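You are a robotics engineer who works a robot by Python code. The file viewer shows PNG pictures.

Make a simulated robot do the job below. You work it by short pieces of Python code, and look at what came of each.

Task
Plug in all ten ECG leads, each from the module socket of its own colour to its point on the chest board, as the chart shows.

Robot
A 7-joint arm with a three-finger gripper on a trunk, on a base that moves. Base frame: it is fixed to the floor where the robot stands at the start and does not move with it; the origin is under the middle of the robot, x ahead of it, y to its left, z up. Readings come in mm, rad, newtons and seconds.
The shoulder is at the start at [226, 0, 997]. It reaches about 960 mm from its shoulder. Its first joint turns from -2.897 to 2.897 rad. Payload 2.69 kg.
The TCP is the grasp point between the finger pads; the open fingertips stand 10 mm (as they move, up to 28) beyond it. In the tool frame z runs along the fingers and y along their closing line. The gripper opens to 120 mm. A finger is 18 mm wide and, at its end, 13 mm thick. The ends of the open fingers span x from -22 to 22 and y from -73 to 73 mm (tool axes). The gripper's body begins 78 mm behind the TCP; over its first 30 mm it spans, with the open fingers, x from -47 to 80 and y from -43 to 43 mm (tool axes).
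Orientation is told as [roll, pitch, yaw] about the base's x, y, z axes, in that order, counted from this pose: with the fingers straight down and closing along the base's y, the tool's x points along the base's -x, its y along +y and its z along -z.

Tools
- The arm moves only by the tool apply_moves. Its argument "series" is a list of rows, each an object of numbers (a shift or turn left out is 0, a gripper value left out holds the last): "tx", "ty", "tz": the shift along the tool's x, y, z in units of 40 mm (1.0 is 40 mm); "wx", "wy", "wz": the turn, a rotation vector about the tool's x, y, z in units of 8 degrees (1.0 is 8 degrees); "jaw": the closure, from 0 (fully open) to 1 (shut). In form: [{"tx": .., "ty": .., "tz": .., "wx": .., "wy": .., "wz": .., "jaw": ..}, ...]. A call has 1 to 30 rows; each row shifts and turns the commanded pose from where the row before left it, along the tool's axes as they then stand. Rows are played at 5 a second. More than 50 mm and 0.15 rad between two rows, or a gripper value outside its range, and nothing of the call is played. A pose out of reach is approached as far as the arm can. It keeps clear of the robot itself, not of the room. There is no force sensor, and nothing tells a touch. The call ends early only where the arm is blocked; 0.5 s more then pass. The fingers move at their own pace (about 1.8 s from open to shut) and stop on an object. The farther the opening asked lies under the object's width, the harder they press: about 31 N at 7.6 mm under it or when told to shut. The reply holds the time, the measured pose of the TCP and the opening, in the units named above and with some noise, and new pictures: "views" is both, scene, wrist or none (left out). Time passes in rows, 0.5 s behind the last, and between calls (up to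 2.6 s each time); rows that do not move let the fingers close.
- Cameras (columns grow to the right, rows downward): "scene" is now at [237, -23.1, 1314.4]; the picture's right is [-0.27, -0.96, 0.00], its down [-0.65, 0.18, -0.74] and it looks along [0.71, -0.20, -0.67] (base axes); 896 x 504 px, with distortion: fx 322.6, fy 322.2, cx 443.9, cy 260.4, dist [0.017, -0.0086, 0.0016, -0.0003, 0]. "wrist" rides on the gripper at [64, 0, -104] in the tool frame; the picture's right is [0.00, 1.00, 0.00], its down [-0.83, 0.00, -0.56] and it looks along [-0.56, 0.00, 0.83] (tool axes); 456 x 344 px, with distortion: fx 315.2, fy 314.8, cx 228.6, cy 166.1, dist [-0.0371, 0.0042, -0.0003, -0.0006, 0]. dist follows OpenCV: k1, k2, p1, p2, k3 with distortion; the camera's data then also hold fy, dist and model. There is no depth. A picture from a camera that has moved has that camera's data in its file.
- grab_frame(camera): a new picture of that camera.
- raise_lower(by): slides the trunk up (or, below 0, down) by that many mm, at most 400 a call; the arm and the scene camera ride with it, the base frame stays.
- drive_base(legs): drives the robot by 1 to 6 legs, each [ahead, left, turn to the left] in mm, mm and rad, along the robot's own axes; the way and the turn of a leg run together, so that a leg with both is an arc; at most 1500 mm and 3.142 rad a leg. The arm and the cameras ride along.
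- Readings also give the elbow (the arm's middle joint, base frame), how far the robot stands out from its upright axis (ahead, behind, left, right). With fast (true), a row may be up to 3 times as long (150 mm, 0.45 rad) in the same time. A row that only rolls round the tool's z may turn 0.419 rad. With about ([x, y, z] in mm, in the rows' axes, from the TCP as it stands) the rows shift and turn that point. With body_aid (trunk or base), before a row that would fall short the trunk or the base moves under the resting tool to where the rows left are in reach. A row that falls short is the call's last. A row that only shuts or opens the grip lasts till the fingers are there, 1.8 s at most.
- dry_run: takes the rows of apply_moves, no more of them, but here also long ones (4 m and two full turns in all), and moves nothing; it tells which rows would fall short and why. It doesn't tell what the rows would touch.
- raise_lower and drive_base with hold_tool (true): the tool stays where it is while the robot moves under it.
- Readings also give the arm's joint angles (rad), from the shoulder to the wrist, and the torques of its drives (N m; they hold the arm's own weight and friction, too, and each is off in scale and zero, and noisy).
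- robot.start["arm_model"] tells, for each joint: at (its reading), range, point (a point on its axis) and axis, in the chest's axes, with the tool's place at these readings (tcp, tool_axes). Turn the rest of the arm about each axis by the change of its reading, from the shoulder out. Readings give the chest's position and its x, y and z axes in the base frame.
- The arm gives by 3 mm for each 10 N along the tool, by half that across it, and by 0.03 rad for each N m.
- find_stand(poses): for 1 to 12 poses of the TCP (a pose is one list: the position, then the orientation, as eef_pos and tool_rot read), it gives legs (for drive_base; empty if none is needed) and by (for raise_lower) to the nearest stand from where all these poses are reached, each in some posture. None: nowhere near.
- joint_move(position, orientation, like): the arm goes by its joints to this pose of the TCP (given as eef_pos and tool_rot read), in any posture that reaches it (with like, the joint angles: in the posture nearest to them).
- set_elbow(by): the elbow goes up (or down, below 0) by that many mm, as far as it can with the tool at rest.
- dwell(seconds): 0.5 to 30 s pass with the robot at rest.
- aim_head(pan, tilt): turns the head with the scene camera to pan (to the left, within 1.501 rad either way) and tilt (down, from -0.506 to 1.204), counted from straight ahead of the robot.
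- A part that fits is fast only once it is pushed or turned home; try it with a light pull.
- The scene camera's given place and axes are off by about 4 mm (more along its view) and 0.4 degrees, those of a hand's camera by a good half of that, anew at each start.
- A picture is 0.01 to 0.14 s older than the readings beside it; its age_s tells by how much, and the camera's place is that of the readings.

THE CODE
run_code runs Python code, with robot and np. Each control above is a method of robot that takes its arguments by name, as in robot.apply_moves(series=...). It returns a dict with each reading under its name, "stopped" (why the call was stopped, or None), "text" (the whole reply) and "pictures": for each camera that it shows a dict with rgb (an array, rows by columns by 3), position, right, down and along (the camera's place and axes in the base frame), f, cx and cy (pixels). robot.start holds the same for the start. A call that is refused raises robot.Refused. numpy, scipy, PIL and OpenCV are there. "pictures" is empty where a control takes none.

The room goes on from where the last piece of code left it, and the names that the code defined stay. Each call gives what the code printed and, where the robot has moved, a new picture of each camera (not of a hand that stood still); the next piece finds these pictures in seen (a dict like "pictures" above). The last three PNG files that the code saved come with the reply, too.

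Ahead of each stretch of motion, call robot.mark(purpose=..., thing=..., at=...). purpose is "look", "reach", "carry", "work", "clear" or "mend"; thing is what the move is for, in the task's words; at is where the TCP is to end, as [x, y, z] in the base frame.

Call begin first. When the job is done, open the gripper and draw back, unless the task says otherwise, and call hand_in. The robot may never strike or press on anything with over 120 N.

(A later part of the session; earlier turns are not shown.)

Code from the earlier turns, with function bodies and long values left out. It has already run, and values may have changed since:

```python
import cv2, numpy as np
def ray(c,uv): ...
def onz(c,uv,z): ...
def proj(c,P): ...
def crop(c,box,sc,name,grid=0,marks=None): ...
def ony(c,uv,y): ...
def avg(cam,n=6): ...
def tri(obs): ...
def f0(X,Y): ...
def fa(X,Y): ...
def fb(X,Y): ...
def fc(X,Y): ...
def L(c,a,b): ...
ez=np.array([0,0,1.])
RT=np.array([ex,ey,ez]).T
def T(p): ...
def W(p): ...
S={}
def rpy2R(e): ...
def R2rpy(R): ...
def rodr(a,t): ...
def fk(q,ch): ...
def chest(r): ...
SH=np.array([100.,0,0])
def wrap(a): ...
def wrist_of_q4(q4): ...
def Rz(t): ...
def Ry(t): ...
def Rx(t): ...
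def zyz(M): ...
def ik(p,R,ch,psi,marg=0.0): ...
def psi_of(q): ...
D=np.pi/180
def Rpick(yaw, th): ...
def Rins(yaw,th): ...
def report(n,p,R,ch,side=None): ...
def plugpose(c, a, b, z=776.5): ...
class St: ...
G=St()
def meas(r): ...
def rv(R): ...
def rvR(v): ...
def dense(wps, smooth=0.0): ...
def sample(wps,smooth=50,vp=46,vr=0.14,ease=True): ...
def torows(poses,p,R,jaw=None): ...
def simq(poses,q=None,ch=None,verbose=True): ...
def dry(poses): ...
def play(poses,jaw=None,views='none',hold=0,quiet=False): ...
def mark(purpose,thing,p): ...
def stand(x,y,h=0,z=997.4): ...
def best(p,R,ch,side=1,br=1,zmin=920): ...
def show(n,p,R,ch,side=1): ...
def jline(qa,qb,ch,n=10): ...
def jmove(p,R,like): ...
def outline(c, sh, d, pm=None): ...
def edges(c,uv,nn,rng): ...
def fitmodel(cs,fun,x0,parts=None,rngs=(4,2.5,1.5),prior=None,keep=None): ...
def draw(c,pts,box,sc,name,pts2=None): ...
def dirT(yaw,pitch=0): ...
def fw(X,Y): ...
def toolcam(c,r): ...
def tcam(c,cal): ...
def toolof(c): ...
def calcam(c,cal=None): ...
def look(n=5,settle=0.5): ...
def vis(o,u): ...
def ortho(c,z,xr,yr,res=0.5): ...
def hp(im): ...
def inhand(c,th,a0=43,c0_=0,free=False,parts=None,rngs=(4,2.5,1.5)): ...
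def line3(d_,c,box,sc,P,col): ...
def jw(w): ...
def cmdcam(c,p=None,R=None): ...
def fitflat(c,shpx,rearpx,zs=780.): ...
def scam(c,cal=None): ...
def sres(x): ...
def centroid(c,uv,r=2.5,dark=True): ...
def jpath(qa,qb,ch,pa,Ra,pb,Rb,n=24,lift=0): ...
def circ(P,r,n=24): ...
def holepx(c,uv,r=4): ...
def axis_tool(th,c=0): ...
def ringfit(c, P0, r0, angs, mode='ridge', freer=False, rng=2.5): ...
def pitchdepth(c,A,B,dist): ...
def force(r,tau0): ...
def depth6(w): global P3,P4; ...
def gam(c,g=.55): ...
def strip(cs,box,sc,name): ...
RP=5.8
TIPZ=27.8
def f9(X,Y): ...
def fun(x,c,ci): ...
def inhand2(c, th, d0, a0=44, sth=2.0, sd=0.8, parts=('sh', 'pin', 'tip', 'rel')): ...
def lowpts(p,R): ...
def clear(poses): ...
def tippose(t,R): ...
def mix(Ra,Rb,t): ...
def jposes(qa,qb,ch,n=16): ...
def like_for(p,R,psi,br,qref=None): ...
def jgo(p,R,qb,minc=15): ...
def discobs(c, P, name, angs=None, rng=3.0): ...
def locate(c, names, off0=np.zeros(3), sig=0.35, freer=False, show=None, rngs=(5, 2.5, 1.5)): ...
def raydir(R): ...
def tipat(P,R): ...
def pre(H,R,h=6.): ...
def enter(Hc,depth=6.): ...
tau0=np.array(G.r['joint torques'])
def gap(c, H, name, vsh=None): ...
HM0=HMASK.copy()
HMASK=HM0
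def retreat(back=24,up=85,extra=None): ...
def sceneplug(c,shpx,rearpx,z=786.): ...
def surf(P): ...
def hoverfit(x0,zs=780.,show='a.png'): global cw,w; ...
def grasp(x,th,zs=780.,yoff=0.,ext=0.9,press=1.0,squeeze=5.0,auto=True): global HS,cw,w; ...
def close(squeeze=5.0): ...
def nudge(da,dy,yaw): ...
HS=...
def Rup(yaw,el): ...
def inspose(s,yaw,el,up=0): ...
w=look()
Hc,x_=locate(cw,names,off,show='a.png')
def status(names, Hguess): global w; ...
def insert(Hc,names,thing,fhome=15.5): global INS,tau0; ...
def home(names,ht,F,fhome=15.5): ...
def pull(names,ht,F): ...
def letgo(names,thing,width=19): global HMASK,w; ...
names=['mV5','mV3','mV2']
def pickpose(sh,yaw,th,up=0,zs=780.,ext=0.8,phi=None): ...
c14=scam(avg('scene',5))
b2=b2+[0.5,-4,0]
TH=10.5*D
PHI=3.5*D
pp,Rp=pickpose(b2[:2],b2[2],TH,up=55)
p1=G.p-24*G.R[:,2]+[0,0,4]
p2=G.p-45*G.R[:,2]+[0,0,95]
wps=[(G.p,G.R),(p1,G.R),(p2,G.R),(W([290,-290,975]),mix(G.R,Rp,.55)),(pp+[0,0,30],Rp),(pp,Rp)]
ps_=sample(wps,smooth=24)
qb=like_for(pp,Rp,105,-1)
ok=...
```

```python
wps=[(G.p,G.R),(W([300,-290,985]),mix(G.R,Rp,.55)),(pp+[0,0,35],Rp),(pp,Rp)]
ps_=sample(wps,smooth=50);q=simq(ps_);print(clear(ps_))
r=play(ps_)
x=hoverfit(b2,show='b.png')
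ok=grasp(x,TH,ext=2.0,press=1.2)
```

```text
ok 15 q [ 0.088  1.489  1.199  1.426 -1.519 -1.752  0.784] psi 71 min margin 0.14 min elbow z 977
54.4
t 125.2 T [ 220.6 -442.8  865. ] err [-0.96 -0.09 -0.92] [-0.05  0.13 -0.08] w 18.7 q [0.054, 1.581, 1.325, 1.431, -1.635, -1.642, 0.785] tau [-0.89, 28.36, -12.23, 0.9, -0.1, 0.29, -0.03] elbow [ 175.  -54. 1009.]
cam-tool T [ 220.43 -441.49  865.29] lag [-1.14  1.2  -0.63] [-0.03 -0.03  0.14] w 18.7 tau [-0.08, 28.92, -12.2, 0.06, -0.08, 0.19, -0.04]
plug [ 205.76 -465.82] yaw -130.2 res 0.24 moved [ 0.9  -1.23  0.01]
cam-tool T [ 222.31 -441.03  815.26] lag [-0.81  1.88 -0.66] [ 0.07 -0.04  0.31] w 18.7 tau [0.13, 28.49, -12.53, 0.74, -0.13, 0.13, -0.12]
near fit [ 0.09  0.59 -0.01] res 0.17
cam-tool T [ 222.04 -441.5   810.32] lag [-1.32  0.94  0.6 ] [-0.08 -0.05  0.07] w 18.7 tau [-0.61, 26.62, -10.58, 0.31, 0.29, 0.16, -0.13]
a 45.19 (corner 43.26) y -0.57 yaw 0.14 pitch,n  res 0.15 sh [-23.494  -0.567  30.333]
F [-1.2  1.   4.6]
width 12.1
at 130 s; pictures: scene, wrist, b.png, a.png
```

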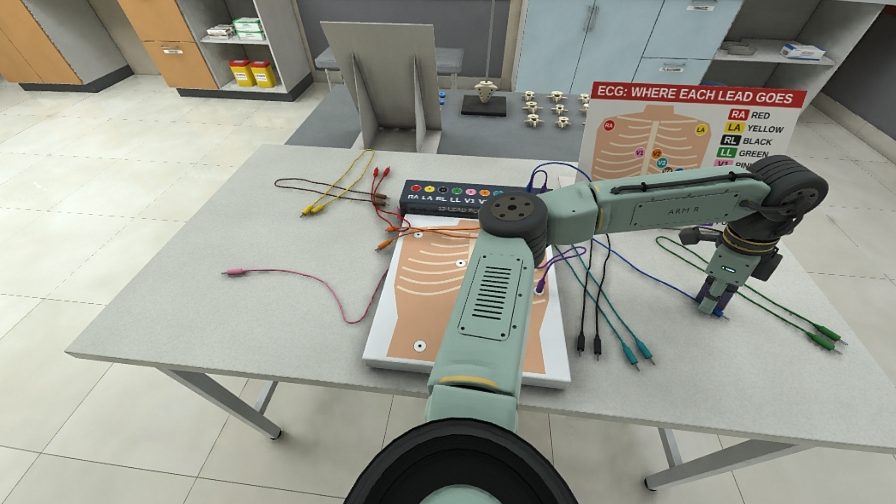

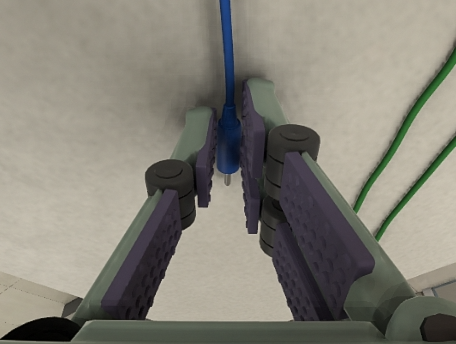

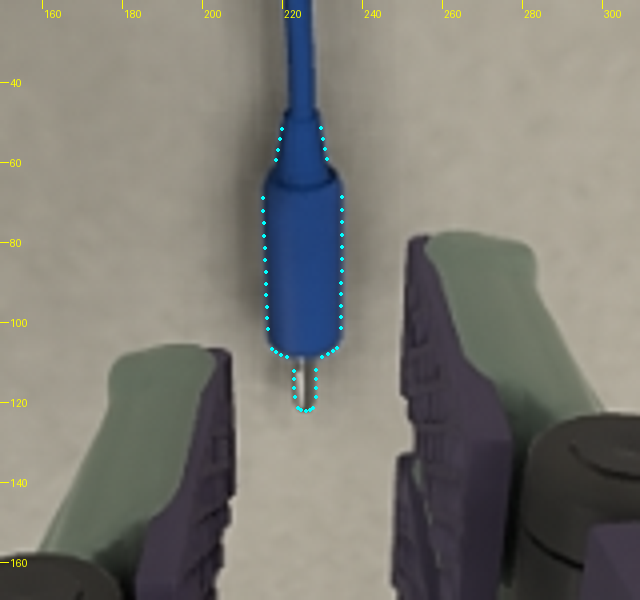

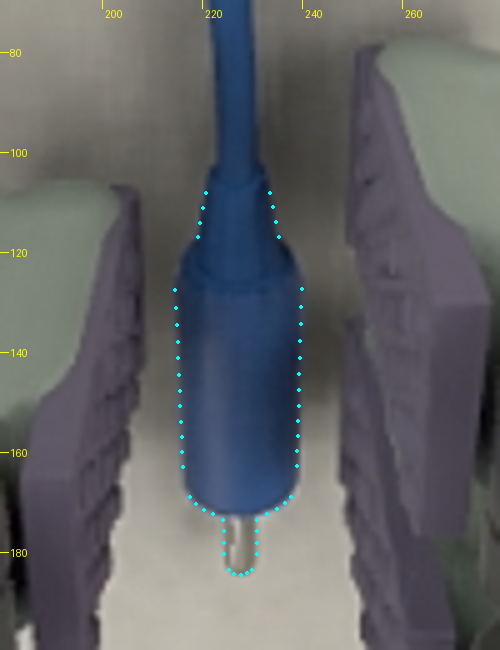

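```python
mark('carry','blue lead (V5) to chest point V5',S['V5']+[0,0,25])
r=play(sample([(G.p,G.R),(G.p+[0,0,70],G.R)],vp=30),quiet=True)
wl=calcam(avg('wrist',4)); HS=inhand2(wl,TH,6.1,sd=.3,sth=.7)
ch=chest(G.r); qa=np.array(G.r['joint angles'])
pe,Re=inspose(S['V5'],-78*D,13.8*D,50); qb=like_for(pe,Re,108,1); print(qb); jline(qa,qb,ch)
```

```text
a 45.14 (corner 43.40) y -0.59 yaw -1.28 th 9.5 d 5.48 res 0.12 tip [-36.927  -0.901  32.065]
[-1.539  1.819  1.781  2.274 -0.083  0.637  1.76 ]
0.0 [ 221. -447.  851.] [-0.08 -0.17 -0.98] [ 0.65  0.74 -0.18] wrist [ 241. -401. 1110.]
0.1 [ 312. -427.  856.] [ 0.16 -0.32 -0.93] [ 0.68  0.73 -0.13] wrist [ 269. -342. 1101.]
0.2 [ 391. -392.  875.] [ 0.39 -0.42 -0.82] [ 0.71  0.7  -0.02] wrist [ 288. -281. 1091.]
0.3 [ 449. -347.  903.] [ 0.57 -0.49 -0.66] [0.74 0.66 0.15] wrist [ 300. -219. 1078.]
0.4 [ 481. -300.  933.] [ 0.68 -0.55 -0.49] [0.73 0.59 0.35] wrist [ 303. -156. 1063.]
0.5 [ 486. -255.  958.] [ 0.72 -0.61 -0.34] [0.68 0.49 0.55] wrist [ 297.  -94. 1047.]
0.6 [ 465. -215.  971.] [ 0.69 -0.69 -0.22] [0.59 0.35 0.73] wrist [ 283.  -34. 1030.]
0.7 [ 423. -180.  971.] [ 0.62 -0.77 -0.16] [0.47 0.2  0.86] wrist [ 260.   22. 1013.]
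0.8 [ 363. -150.  957.] [ 0.51 -0.85 -0.15] [0.34 0.03 0.94] wrist [230.  73. 997.]
0.9 [ 288. -123.  933.] [ 0.37 -0.91 -0.18] [ 0.2  -0.11  0.97] wrist [192. 118. 981.]
1.0 [201. -96. 903.] [ 0.2  -0.95 -0.24] [ 0.07 -0.23  0.97] wrist [148. 154. 966.]
at 131 s; pictures: scene, wrist
```

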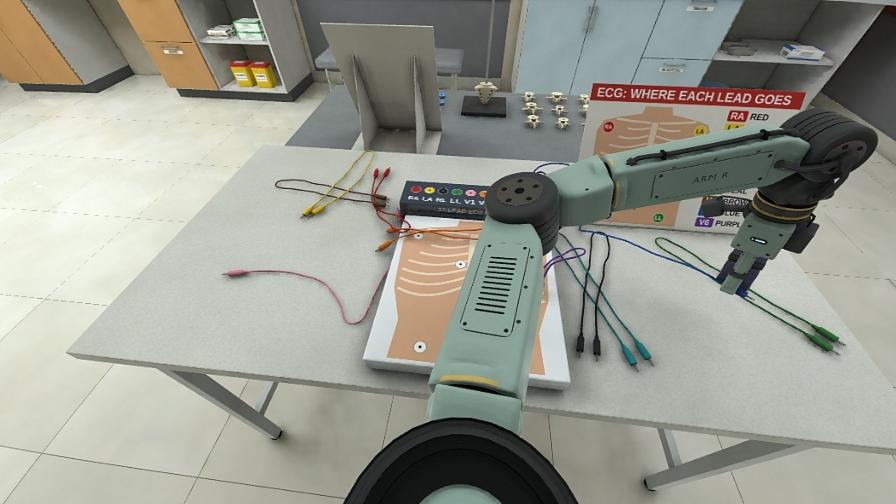

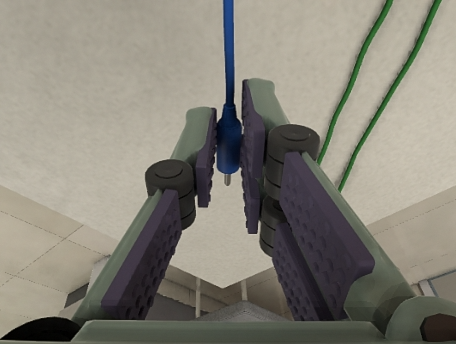

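```python
Rm=Rup(-48*D,18*D); pm_,Rm=tippose([290,-250,930],Rm)
wps=[(G.p,G.R),tippose([265,-380,900],mix(G.R,Rm,.5)),(pm_,Rm)]
ps_=sample(wps,smooth=60);q=simq(ps_);print(clear(ps_)); jline(q,qb,ch,5)
if q is not None and clear(jposes(q,qb,ch))>35:
    r=play(ps_); ok=jgo(pe,Re,qb,35)
    if ok:
        w=look(); cw=cmdcam(w); Hc,x_=locate(cw,['V5','V4','V3','LA'],RT@np.array([0,-2.2,0]),show='a.png')
```

```text
ok 16 q [-1.     1.661  1.431  2.412 -0.723 -0.67   2.018] psi 92 min margin 0.15 min elbow z 1026
73.3
0.0 [ 295. -256.  966.] [ 0.64 -0.71 -0.31] [ 0.22 -0.21  0.95] wrist [ 127.  -70. 1048.]
0.2 [ 303. -235.  975.] [ 0.6  -0.77 -0.21] [ 0.14 -0.16  0.98] wrist [ 145.  -32. 1032.]
0.4 [ 297. -209.  974.] [ 0.53 -0.83 -0.16] [ 0.08 -0.14  0.99] wrist [ 156.   10. 1015.]
0.6 [ 278. -177.  960.] [ 0.44 -0.88 -0.15] [ 0.05 -0.14  0.99] wrist [161.  56. 999.]
0.8 [ 246. -140.  935.] [ 0.33 -0.93 -0.18] [ 0.04 -0.17  0.98] wrist [159. 104. 982.]
1.0 [201. -96. 903.] [ 0.2  -0.95 -0.24] [ 0.07 -0.23  0.97] wrist [148. 154. 966.]
t 134.6 T [ 275.7 -235.6  975.1] err [-1.53  0.22  0.06] [-0.05  0.03  0.16] w 12.1 q [-0.995, 1.606, 1.403, 2.419, -0.754, -0.716, 2.079] tau [0.77, 16.99, -12.19, -0.95, 1.36, 0.67, -0.06] elbow [  43.  281. 1010.]
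t 137.5 T [194.5 -68.9 910.6] err [-0.71  0.15  0.58] [ 0.05  0.19 -0.15] w 12.1 q [-1.548, 1.794, 1.749, 2.272, -0.023, 0.642, 1.686] stopped None
cam-tool T [195.26 -68.8  909.32] lag [ 0.   0.3 -0.7] [0.01 0.43 0.01] w 12.1 tau [-0.24, 16.08, -11.1, -0.08, -1.33, 0.13, -0.12]
shift [ 0.04 -2.58  0.57] pts [48, 48, 26, 48] own [array([0.07, 0.19]), array([-0.01,  0.08]), array([-0.21, -0.2 ]), array([ 0.16, -0.78])] r -0.0 res 0.09
at 138 s; pictures: scene, wrist, a.png
```

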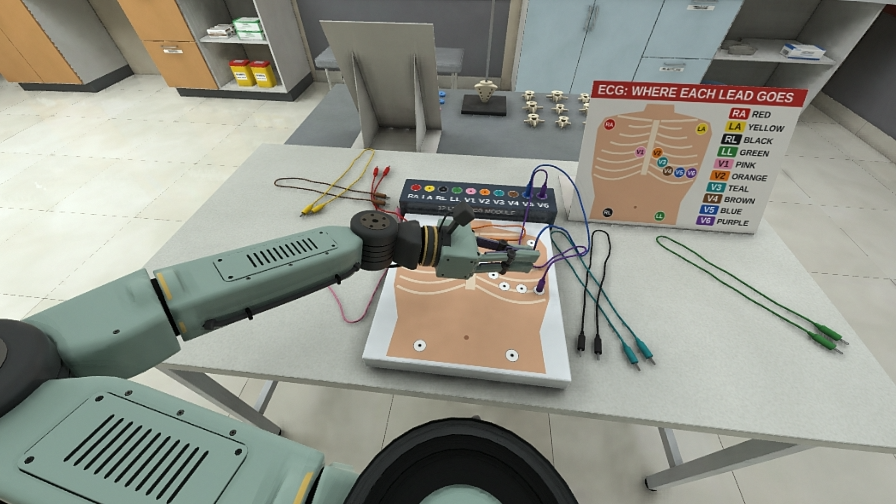

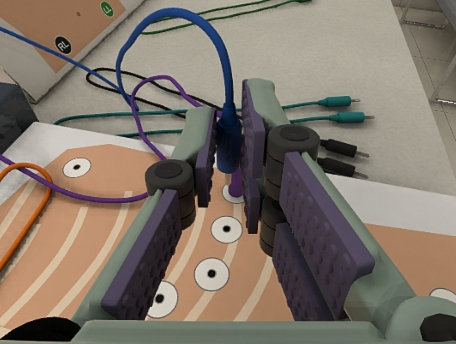

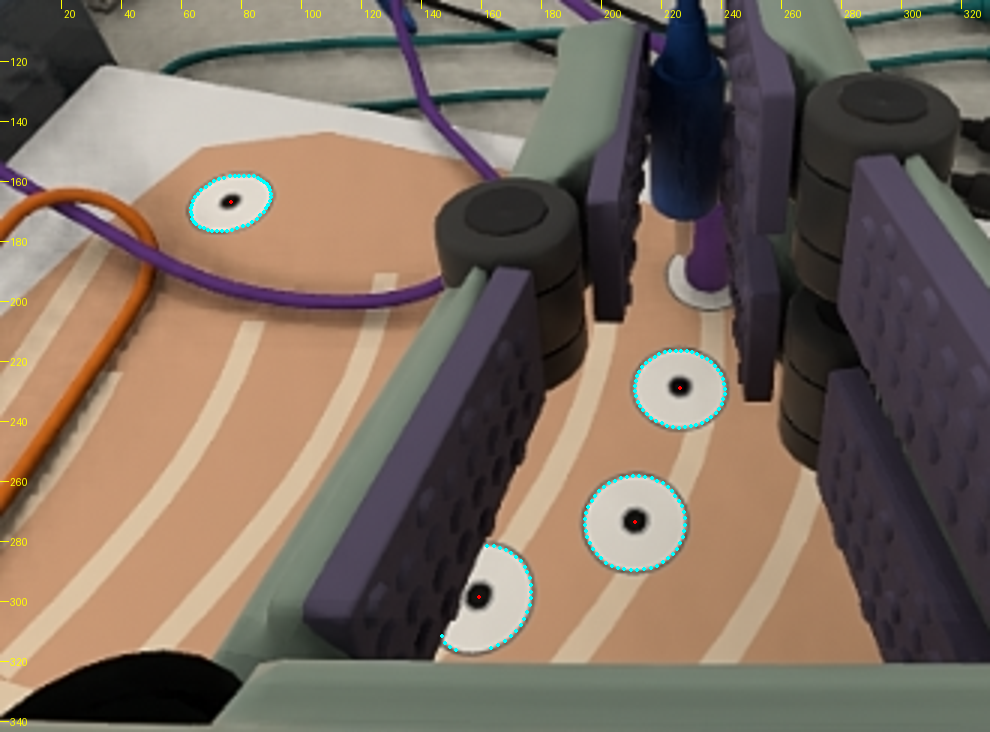

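```python
for n in ('RA','V1','V2','V3','V4','V5','V6','LA','RL','LL'): S[n]=S[n]+RT@np.array([0,-2.3,0])
S['V5']+=RT@np.array([.08,.1,0]);S['V4']+=RT@np.array([0,-.1,0]);S['V3']+=RT@np.array([-.2,-.3,0]);S['LA']+=RT@np.array([-.1,-.45,0]);S['V6']+=RT@np.array([0,.3,0])
def lineup(Hc,names,via=None):
    global w,cw
    R=G.R; wps=[(G.p,R)]+(via or [])+[tipat(pre(Hc,R)+[0,0,8],R),tipat(pre(Hc,R),R)]
    play(sample(wps,smooth=10,vp=15),quiet=True); w=look(); cw=cmdcam(w)
    H,x_=locate(cw,names,Hc-S[names[0]],show='b.png'); print('hole-tip',((H-G.p-G.R@HS['tip'])@RT).round(2))
    return H
def home(names,ht,F,fhome=15.5):
    step=(12.9-ht[2])+(fhome+1.5-F[2])/2.2
    d=G.R@HS['d']; sh_=30*d*[1,1,0]; print('lean',(d@RT/D)[:2].round(1))
    for i in range(3):
        lat=np.clip(F[:2]/4,-.6,.6)*(np.abs(F[:2])>1.5); p1=G.p+RT@np.r_[lat,-min(step,14)]+(sh_ if i==0 else 0)
        play(sample([(G.p,G.R),(p1,G.R)],vp=3.5,ease=False),quiet=True); H,ht,F=status(names,np.r_[ht[:2],min(12.5,ht[2]+step)]); INS.append(w)
        if F[2]>fhome-1: break
        step=(fhome+1.5-F[2])/2.
    G.home=(ht,F)
    if ht[2]<11.3: print('NOT HOME'); return False
    return pull(names,ht,F)
names=['V5','V4','V3','LA']
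Hc=lineup(Hc,names)
ok=insert(Hc,names,'blue lead (V5) into chest point V5')
if ok: letgo(names,'blue lead (V5), chest end')
strip(INS,(200,100,260,205),5,'a.png')
```

```text
cam-tool T [194.01 -65.4  867.08] lag [-0.22  0.34  0.49] [-0.02  0.37  0.01] w 12.1 tau [-0.18, 16.72, -11.09, 1.14, -1.33, 0.31, -0.17]
shift [-0.05  0.68  1.24] pts [12, 48, 0, 48] own [array([0.03, 0.03]), array([-0.01,  0.11]), array([ 0., -0.]), array([ 0.01, -0.38])] r -0.0001 res 0.08
hole-tip [ 1.08 -4.84 -5.33]
cam-tool T [195.68 -70.75 854.12] lag [ 0.33  0.03 -0.13] [-0.04  0.3   0.1 ] w 12.1 tau [0.23, 17.14, -9.83, 1.09, -0.74, 0.15, -0.14]
shift [-0.15  0.29 -0.61] pts [11, 44, 0, 48] own [array([ 0.05, -0.15]), array([-0.01,  0.  ]), array([ 0., -0.]), array([-0.04,  0.14])] r 0.0002 res 0.08
   hole-tip [-0.25 -0.39  5.3 ] F [0.  0.9 4.1]
lean [-0.9  4.2]
cam-tool T [194.39 -69.27 844.96] lag [-0.49 -0.71  4.18] [-0.82  0.04 -0.07] w 12.1 tau [0.3, 18.88, -5.07, 0.4, 1.54, -0.17, -0.15]
shift [-0.55 -0.22 -0.06] pts [0, 29, 5, 48] own [array([-0.,  0.]), array([-0.01,  0.11]), array([0.03, 0.02]), array([ 0.04, -0.49])] r -0.0002 res 0.1
   hole-tip [ 0.45 -1.62 14.68] F [ 2.4  0.1 17.8]
cam-tool T [194.82 -67.41 845.08] lag [-0.06  1.15 -1.69] [ 0.16  0.53 -0.06] w 12.1 tau [-0.46, 17.33, -12.71, 0.21, -1.73, -0.06, -0.03]
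shift [-0.45  1.94 -0.58] pts [0, 29, 5, 48] own [array([-0.,  0.]), array([-0.06, -0.06]), array([ 0.04, -0.02]), array([0.02, 0.09])] r 0.0 res 0.06
   hole-tip [ 0.5  -2.07 14.46] F [-2.1 -0.8 -3. ]
pull -3.0 gave 0.23
cam-tool T [194.84 -68.42 846.  ] lag [-0.03  0.14 -0.78] [ 0.1   0.03 -0.18] w 18.8 tau [-0.54, 16.52, -10.69, 1.23, -1.29, 0.27, -0.08]
shift [-0.87  0.75 -0.88] pts [3, 30, 0, 48] own [array([-0.,  0.]), array([0.05, 0.13]), array([0., 0.]), array([-0.05, -0.14])] r -0.0 res 0.09
gap 0.77
at 146 s; pictures: scene, wrist, b.png, a.png
```

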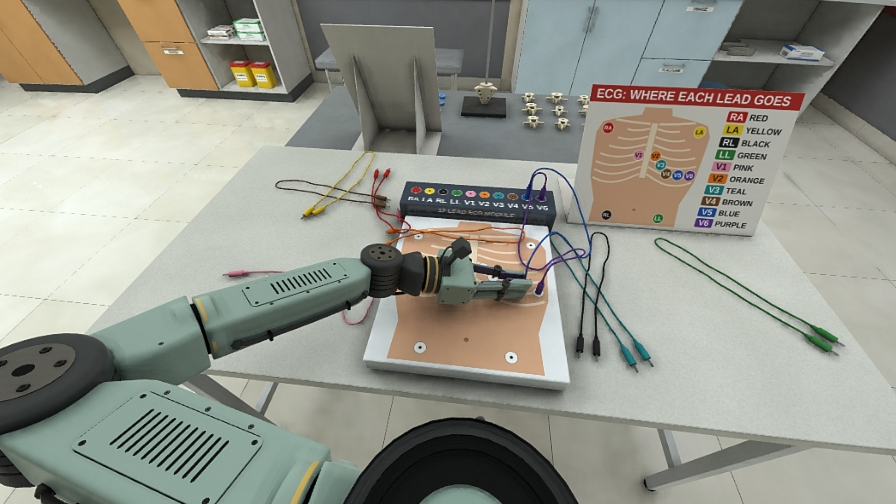

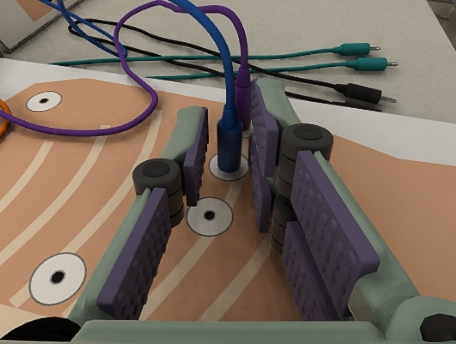

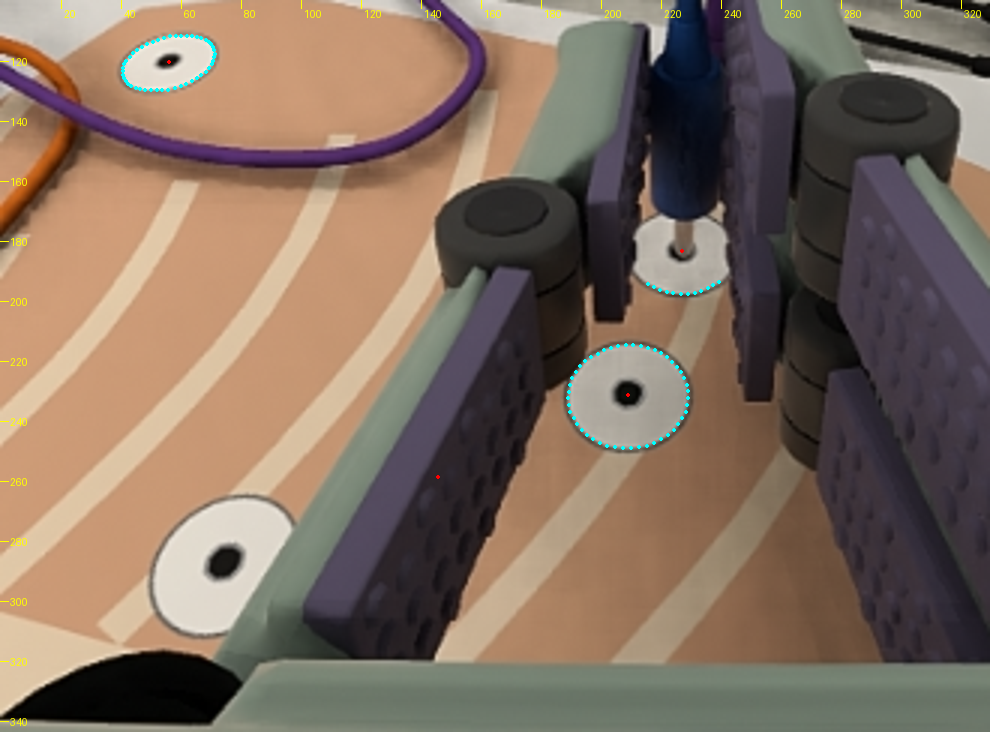

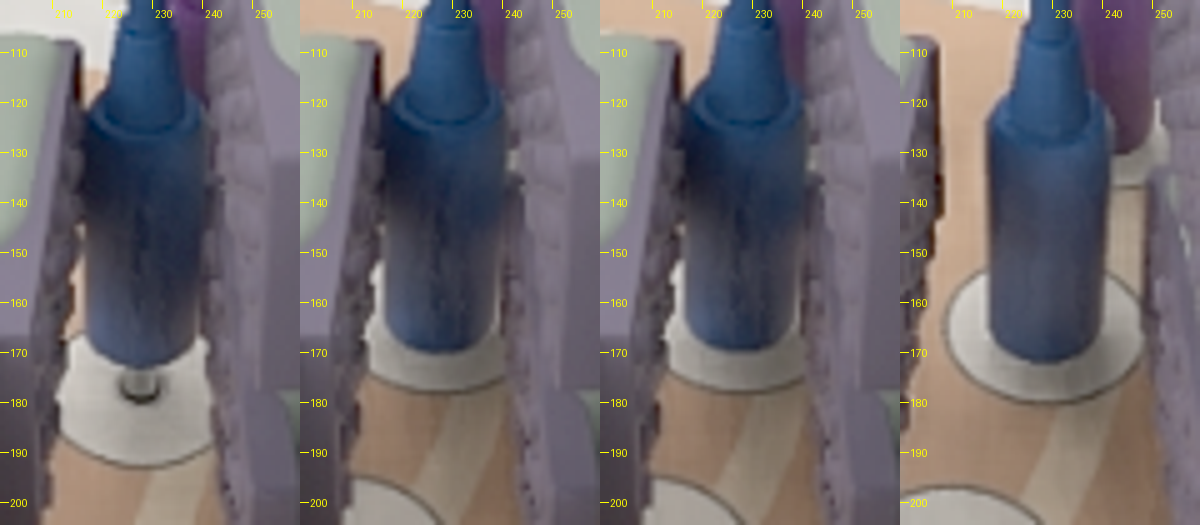

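```python
retreat(up=120)
print(G.r['joint angles'],T(G.r['elbow']))
def drive(ahead,left,turn=0.):
    p0=np.array(G.r['robot x, y, heading']); r=robot.drive_base(legs=[[float(ahead),float(left),float(turn)]]); G.r=r
    c=robot.grab_frame(camera='wrist')['pictures']['wrist']; G.p,G.R=toolof(c); pm,Rm=meas(r); G.p=(G.p+pm)/2; G.R=G.R@rvR(.5*rv(G.R.T@Rm))
    ch=chest(r); print('stopped',r['stopped'],'shoulder',T(ch[0]+ch[1]@SH).round(1),'heading',round(r['robot x, y, heading'][2]+.1511,3),'tool',T(G.p).round(1)); return r
mark('reach','yellow lead (LA)',W([430,395,870]))
r=drive(70,170)
c15=scam(avg('scene',6))
```

```text
[-1.677, 1.88, 1.611, 2.241, -0.094, 0.803, 1.623] [-178.69   341.554 1106.3  ]
stopped None shoulder [-112.5  169.7  997.1] heading -0.007 tool [255.6 141.  976.4]
at 149 s; pictures: scene, wrist
```

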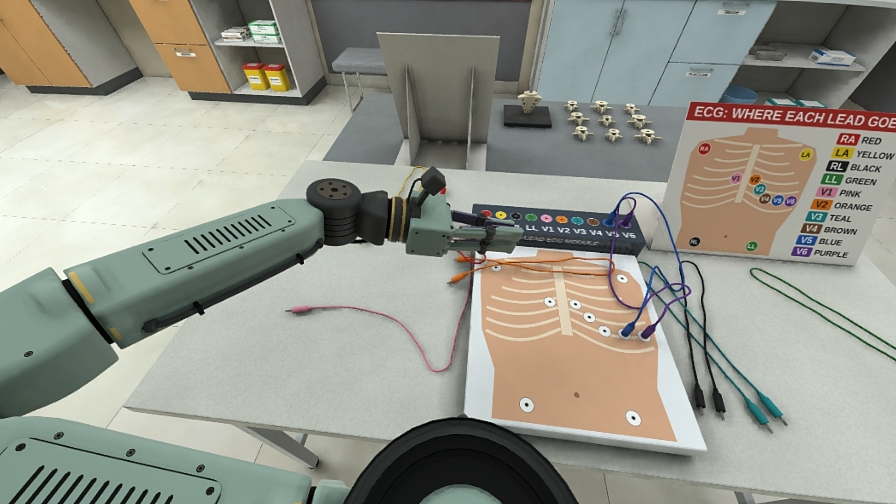

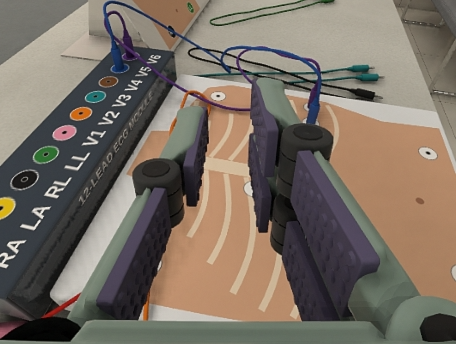

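```python
crop(c14,(265,140,425,265),8,'a.png',grid=10)
y1=sceneplug(c14,(305,215),(312,208)); y2=sceneplug(c14,(316,213),(323,206))
```

```text
plug [394.2 426.8] yaw 162.3 res 0.24
plug [405.4 395.5] yaw 168.0 res 0.22
at 149 s; pictures: a.png
```

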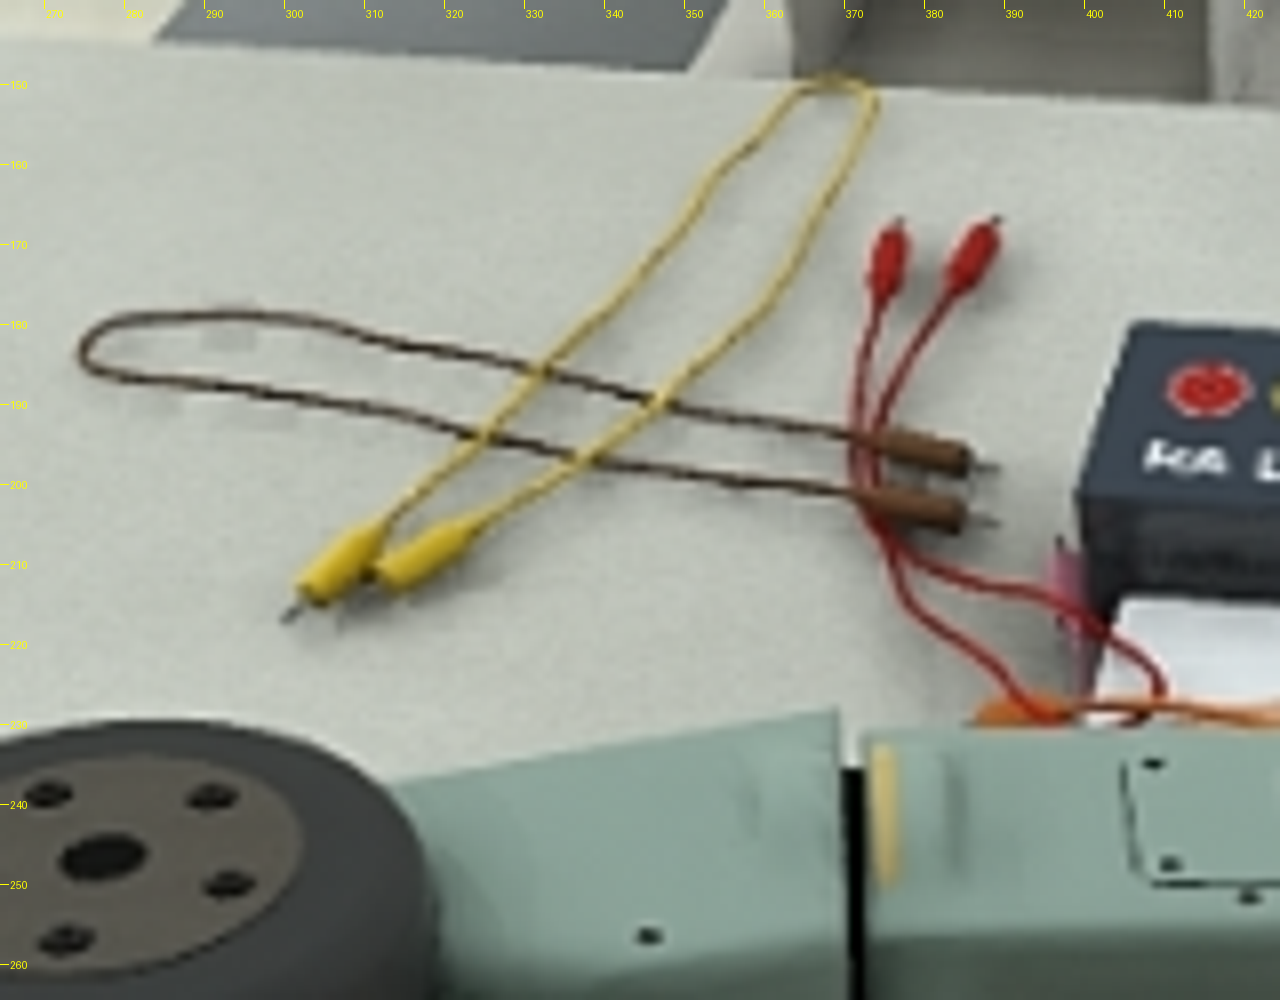

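```python
def f8(X,Y): return (265+X/8-.5,140+Y/8-.5)
y1=sceneplug(c14,f8(314,590),f8(372,537)); y2=sceneplug(c14,f8(388,580),f8(465,530))
TH=9*D; PHI=0
pp,Rp=pickpose(y2[:2],y2[2],TH,up=70); ch=chest(G.r); show('y',pp,Rp,ch)
qb=like_for(pp,Rp,105,1); jline(np.array(G.r['joint angles']),qb,ch,5)
ok=jgo(pp,Rp,qb,45)
if ok:
    x=hoverfit(y2); c16=scam(avg('scene',6)); crop(c16,(400,170,540,320),7,'b.png',grid=10)
```

```text
plug [394.3 426.9] yaw 162.2 res 0.21
plug [403.8 413. ] yaw 144.0 res 0.34
y           psi 105 [-1.01  1.88  1.66  1.3   1.3   1.72  0.35] m 0.28 ez 1103 | psi 110 [-1.01  1.93  1.73  1.3  -1.91 -1.66 -2.77] m 0.23 ez 1119 |
0.0 [261. 114. 970.] [ 0.2  -0.95 -0.24] [ 0.07 -0.23  0.97] wrist [ 209.  365. 1032.]
0.2 [284. 143. 928.] [ 0.07 -0.89 -0.45] [ 0.15 -0.43  0.89] wrist [ 264.  378. 1046.]
0.4 [315. 191. 884.] [-0.01 -0.74 -0.67] [ 0.26 -0.65  0.71] wrist [ 318.  386. 1061.]
0.6 [353. 255. 851.] [-0.06 -0.51 -0.86] [ 0.42 -0.8   0.44] wrist [ 368.  388. 1078.]
0.8 [391. 328. 839.] [-0.09 -0.21 -0.97] [ 0.61 -0.79  0.12] wrist [ 414.  384. 1095.]
1.0 [422. 400. 853.] [-0.13  0.09 -0.99] [ 0.8  -0.58 -0.16] wrist [ 455.  376. 1113.]
t 152.2 T [426.9 396.9 881.9] err [ 1.34 -0.26  1.  ] [ 0.04 -0.04 -0.02] w 18.8 q [-1.014, 1.878, 1.66, 1.302, 1.306, 1.717, 0.354] stopped None
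cam-tool T [426.02 397.91 882.07] lag [0.48 0.72 1.17] [-0.   -0.11  0.23] w 18.8 tau [0.38, 29.13, -10.96, -1.6, 0.12, 0.22, -0.17]
plug [398.06 414.18] yaw 136.8 res 0.63 moved [-5.72  1.19 -0.12]
at 153 s; pictures: scene, wrist, a.png, b.png
```

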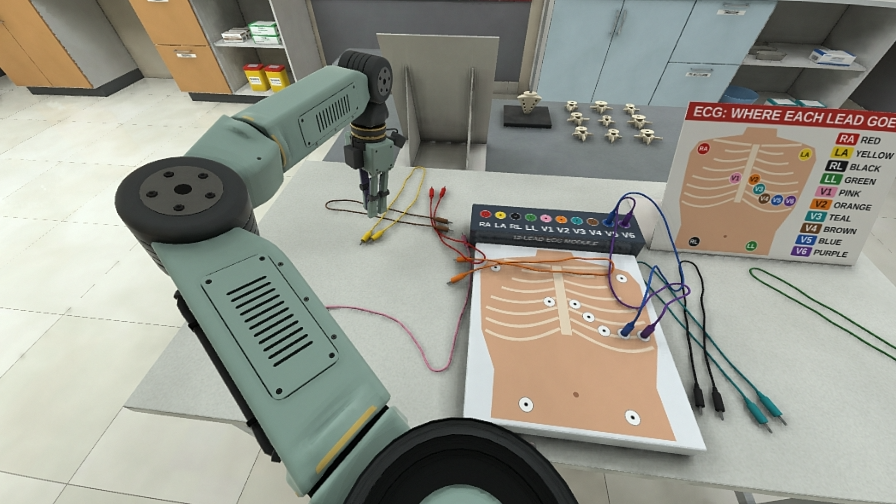

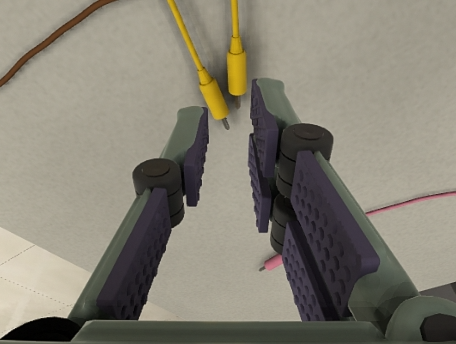

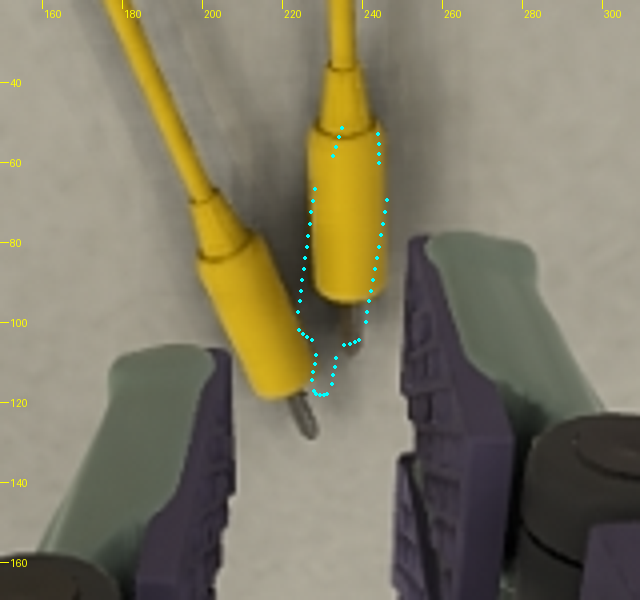

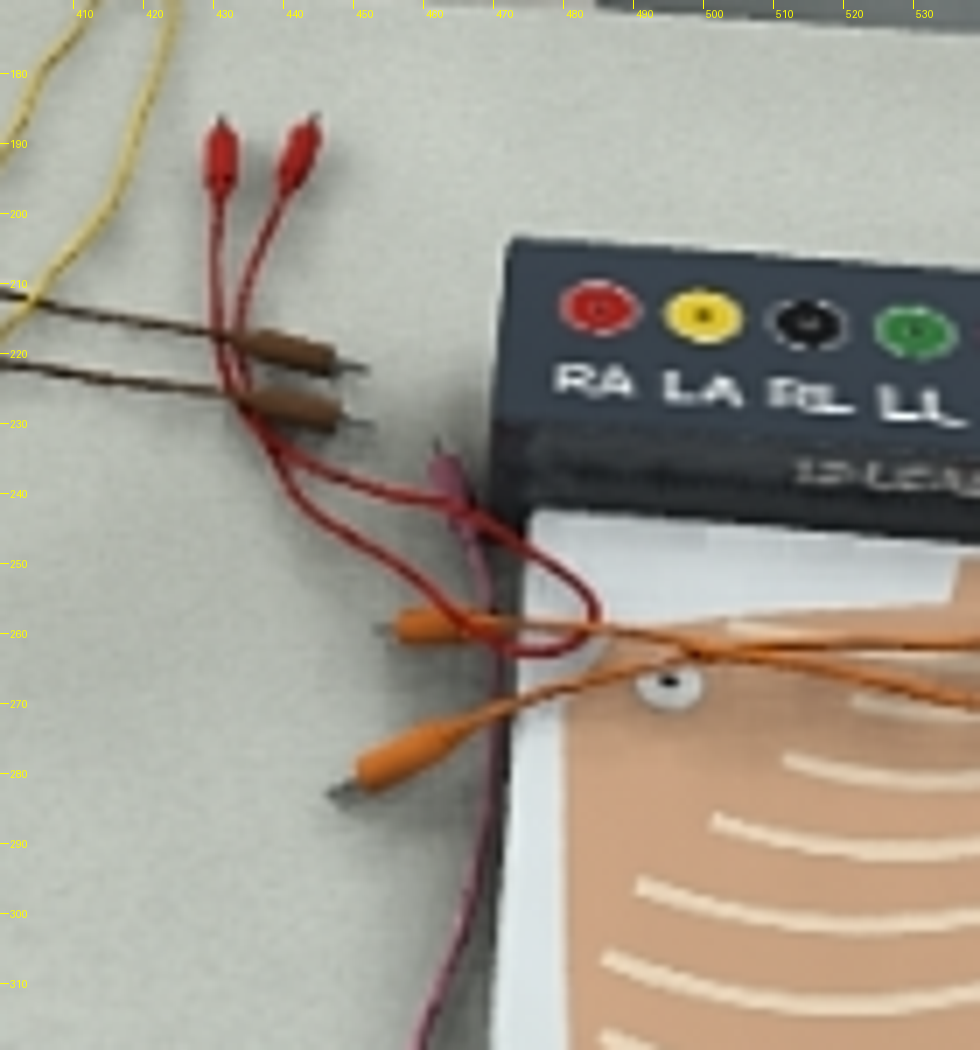

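```python
def fitflat(c,shpx,rearpx,zs=780.,show='b.png',box=(150,20,310,170)):
    z=zs+RP; a=T(onz(c,shpx,z)); b=T(onz(c,rearpx,z)); y0=np.arctan2(*(a-b)[1::-1])
    x,e,dat=fitmodel([c],lambda x,c,ci:outline(c,W([x[0],x[1],z]),dirT(x[2])),[a[0],a[1],y0],rngs=(4,2.5,1.5,1.5))
    if show: draw(c,proj(c,[o[1] for o in outline(c,W([x[0],x[1],z]),dirT(x[2]))]),box,4,show)
    print('plug',x[:2].round(2),'yaw %.1f res %.2f'%(x[2]/D,e)); return x
def grasp(x,th,zs=780.,yoff=0.,ext=1.8,press=1.0,squeeze=5.0,auto=True,width=None):
    global w,cw,HS
    pp,Rp=pickpose(x[:2],x[2],th,zs=zs,ext=ext); pp=pp+yoff*Rp[:,1]
    ps_=sample([(G.p,G.R),(pp+[0,0,20],Rp),(pp+[0,0,5],Rp)],smooth=10,vp=18)
    play(ps_,quiet=True,jaw=jw(width) if width else None); w=look(4); cw=cmdcam(w); z=zs+RP
    x2,e,dat=fitmodel([cw],lambda x,c,ci:outline(c,W([x[0],x[1],z]),dirT(x[2])),x,rngs=(4,2.5,1.5,1.5)); print('near fit',(x2-x).round(2),'res %.2f'%e)
    G.x2=x2
    if np.abs(x2-x)[:2].max()>4.5 or e>.45:
        draw(dict(cw,rgb=gam(w,.7)),proj(cw,[o[1] for o in outline(cw,W([x2[0],x2[1],z]),dirT(x2[2]))]),(180,70,280,200),5,'a.png'); print('odd fit'); return False
    pp,Rp=pickpose(x2[:2],x2[2],th,zs=zs,ext=ext); pp=pp+.5*yoff*Rp[:,1]; tau0=np.array(G.r['joint torques'])
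    play([(pp+[0,0,2],Rp),(pp-[0,0,press],Rp)],quiet=True); w=look(4)
    xx,sh,dd,t=inhand(w,th,44*np.cos(th)+ext-.7); F=force(G.r,tau0); print('F',F.round(1))
    draw(dict(t,rgb=gam(w,.7)),proj(t,[o[1] for o in outline(t,sh,dd)]),(180,70,280,200),5,'a.png')
    G.pre=(xx,F)
    if not(auto and .1<xx[0]-44*np.cos(th)<2.4 and abs(xx[1])<2.2 and F[2]>1.2): print('not closed'); return False
    return close(squeeze)
xB=fitflat(cw,(219,114),(207,80)); xA=fitflat(cw,(236,91),(235.3,50))
ok=grasp(xA,TH,width=15.7)
```

```text
plug [394.49 426.44] yaw 164.1 res 0.11
plug [402.92 406.75] yaw 146.6 res 0.13
cam-tool T [425.79 392.16 815.29] lag [-0.4   0.75 -0.61] [ 0.07 -0.04  0.25] w 15.8 tau [0.2, 29.85, -11.31, -1.74, 0.06, 0.14, -0.11]
near fit [ 0.66 -0.07 -0.01] res 0.33
cam-tool T [426.23 391.7  811.55] lag [-0.47  0.59  1.65] [-0.04 -0.09  0.26] w 15.8 tau [0.03, 27.82, -10.94, -1.41, 0.03, 0.12, -0.07]
a 45.32 (corner 43.46) y -0.65 yaw -0.04 pitch,n  res 0.37 sh [-23.673  -0.651  29.162]
F [ 0.5 -0.   2.6]
width 12.0
at 158 s; pictures: scene, wrist, b.png, a.png
```

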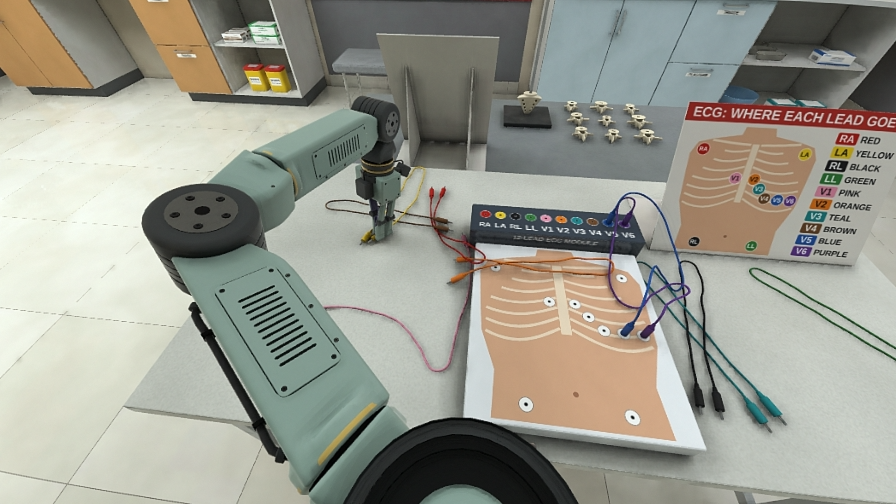

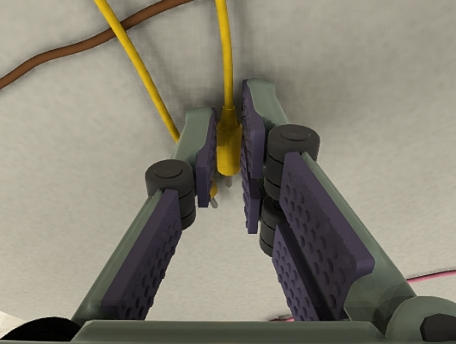

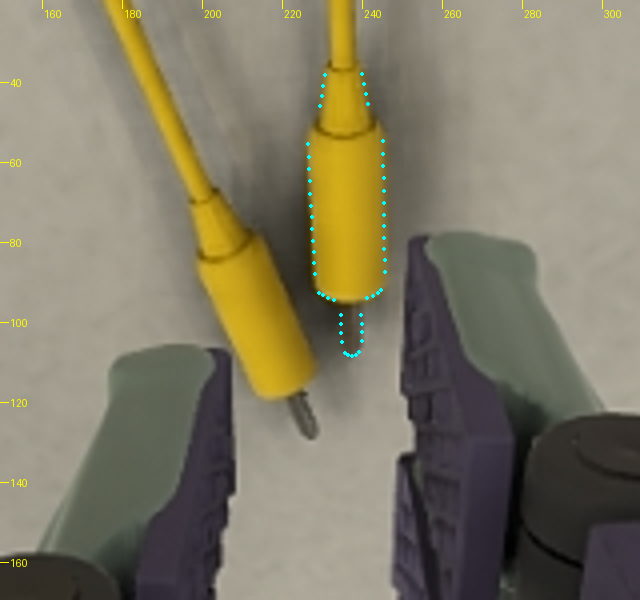

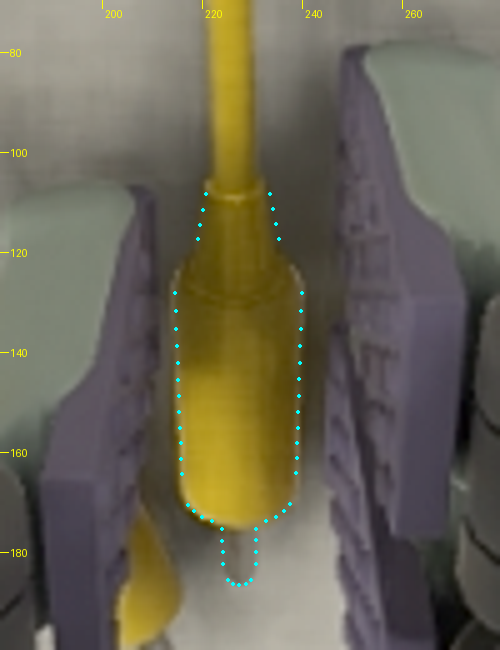

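```python
def elbow_ok(ps_,zmin=940):
    q=simq(ps_); 
    if q is None: return False
    return fk(q,chest(G.r))[2][3][2]>zmin
mark('carry','yellow lead (LA) to module socket LA',S['mLA']+[0,0,25])
r=play(sample([(G.p,G.R),(G.p+[0,0,60],G.R)],vp=30),quiet=True)
wl=calcam(avg('wrist',4)); HS=inhand2(wl,TH,5.7,sd=.3,sth=.7,a0=45.5)
strip([wl],(200,100,260,205),5,'a.png')
pe,Re=inspose(S['mLA'],-68*D,9.5*D,42)
wps=[(G.p,G.R),tippose([440,260,900],mix(G.R,Re,.55)),(pe+[0,0,15],Re),(pe,Re)]
ps_=sample(wps,smooth=40);print(clear(ps_))
if elbow_ok(ps_):
    r=play(ps_); w=look(); cw=cmdcam(w); names=['mLA','mRL','mLL','mRA']
    Hc,x_=locate(cw,names,np.zeros(3),show='b.png',rngs=(7,4,2.5,1.5))
```

```text
a 46.00 (corner 43.42) y -0.01 yaw 0.03 th 9.3 d 5.65 res 0.17 tip [-37.822  -0.007  31.913]
42.8
ok 13 q [-1.182  1.048  1.18   1.767  1.034  0.994  0.905] psi 53 min margin 0.3 min elbow z 828
at 159 s; pictures: scene, wrist, a.png
```

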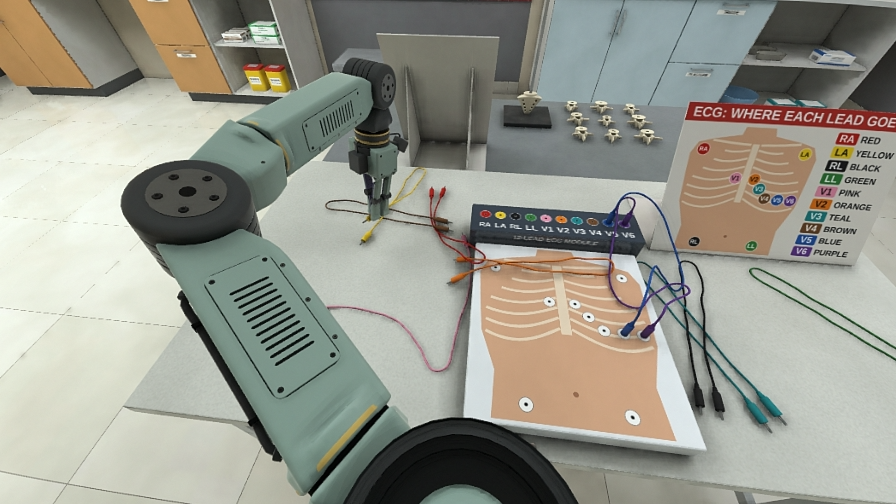

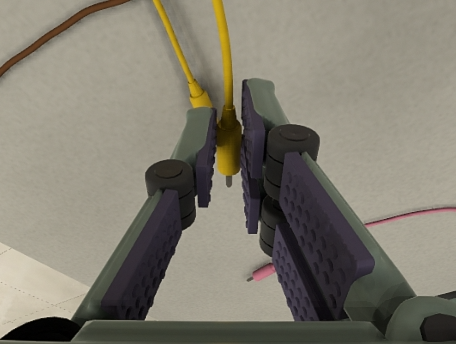

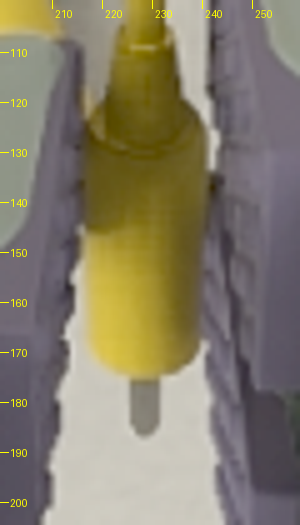

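```python
def carry(mids,pe,Re,psi,br,minc=30,zmin=960,smooth=50):
    # rows through the mid poses, then a joint move that ends with the elbow where I want it
    ch=chest(G.r); qb=like_for(pe,Re,psi,br); assert qb is not None
    ps_=sample([(G.p,G.R)]+mids,smooth=smooth); q=simq(ps_)
    if q is None or fk(q,ch)[2][3][2]<zmin: print('mid bad'); return False
    c1_,c2_=clear(ps_[2:]),clear(jposes(q,qb,ch)); print('clear',c1_,c2_,'qb',qb)
    if min(c1_,c2_)<minc: return False
    play(ps_); return jgo(pe,Re,qb,minc-5)
ok=carry([tippose([445,250,915],mix(G.R,Re,.5))],pe,Re,108,1)
if ok:
    w=look(); cw=cmdcam(w); names=['mLA','mRL','mLL','mRA']
    Hc,x_=locate(cw,names,np.zeros(3),show='b.png',rngs=(7,4,2.5,1.5))
```

```text
ok 7 q [-1.162  1.701  1.302  1.563  1.075  1.315  0.407] psi 84 min margin 0.3 min elbow z 1053
clear 91.6 42.8 qb [-1.232  1.772  1.822  1.767 -0.236  0.686  1.813]
t 161.6 T [454.3 244.  960.9] err [-2.85 -0.33 -1.74] [-0.17 -0.1  -0.14] w 12.0 q [-1.161, 1.676, 1.279, 1.574, 1.101, 1.33, 0.394] tau [-0.67, 24.4, -12.74, -0.81, -0.67, -0.64, -0.17] elbow [  61.  483. 1046.]
t 164.0 T [449.1 143.8 925.1] err [ 1.1   0.41 -0.97] [ 0.15 -0.07 -0.1 ] w 12.0 q [-1.223, 1.796, 1.847, 1.765, -0.284, 0.695, 1.854] stopped None
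cam-tool T [447.8  144.26 925.44] lag [-0.22  0.88 -0.63] [ 0.03  0.22 -0.01] w 12.0 tau [-0.38, 23.42, -13.65, -1.73, -1.43, 0.33, -0.17]
shift [-2.1  -2.17  1.62] pts [36, 14, 0, 48] own [array([-0.03, -0.08]), array([0.1 , 0.02]), array([-0.,  0.]), array([-0.07,  0.05])] r -0.0 res 0.05
at 165 s; pictures: scene, wrist, b.png
```

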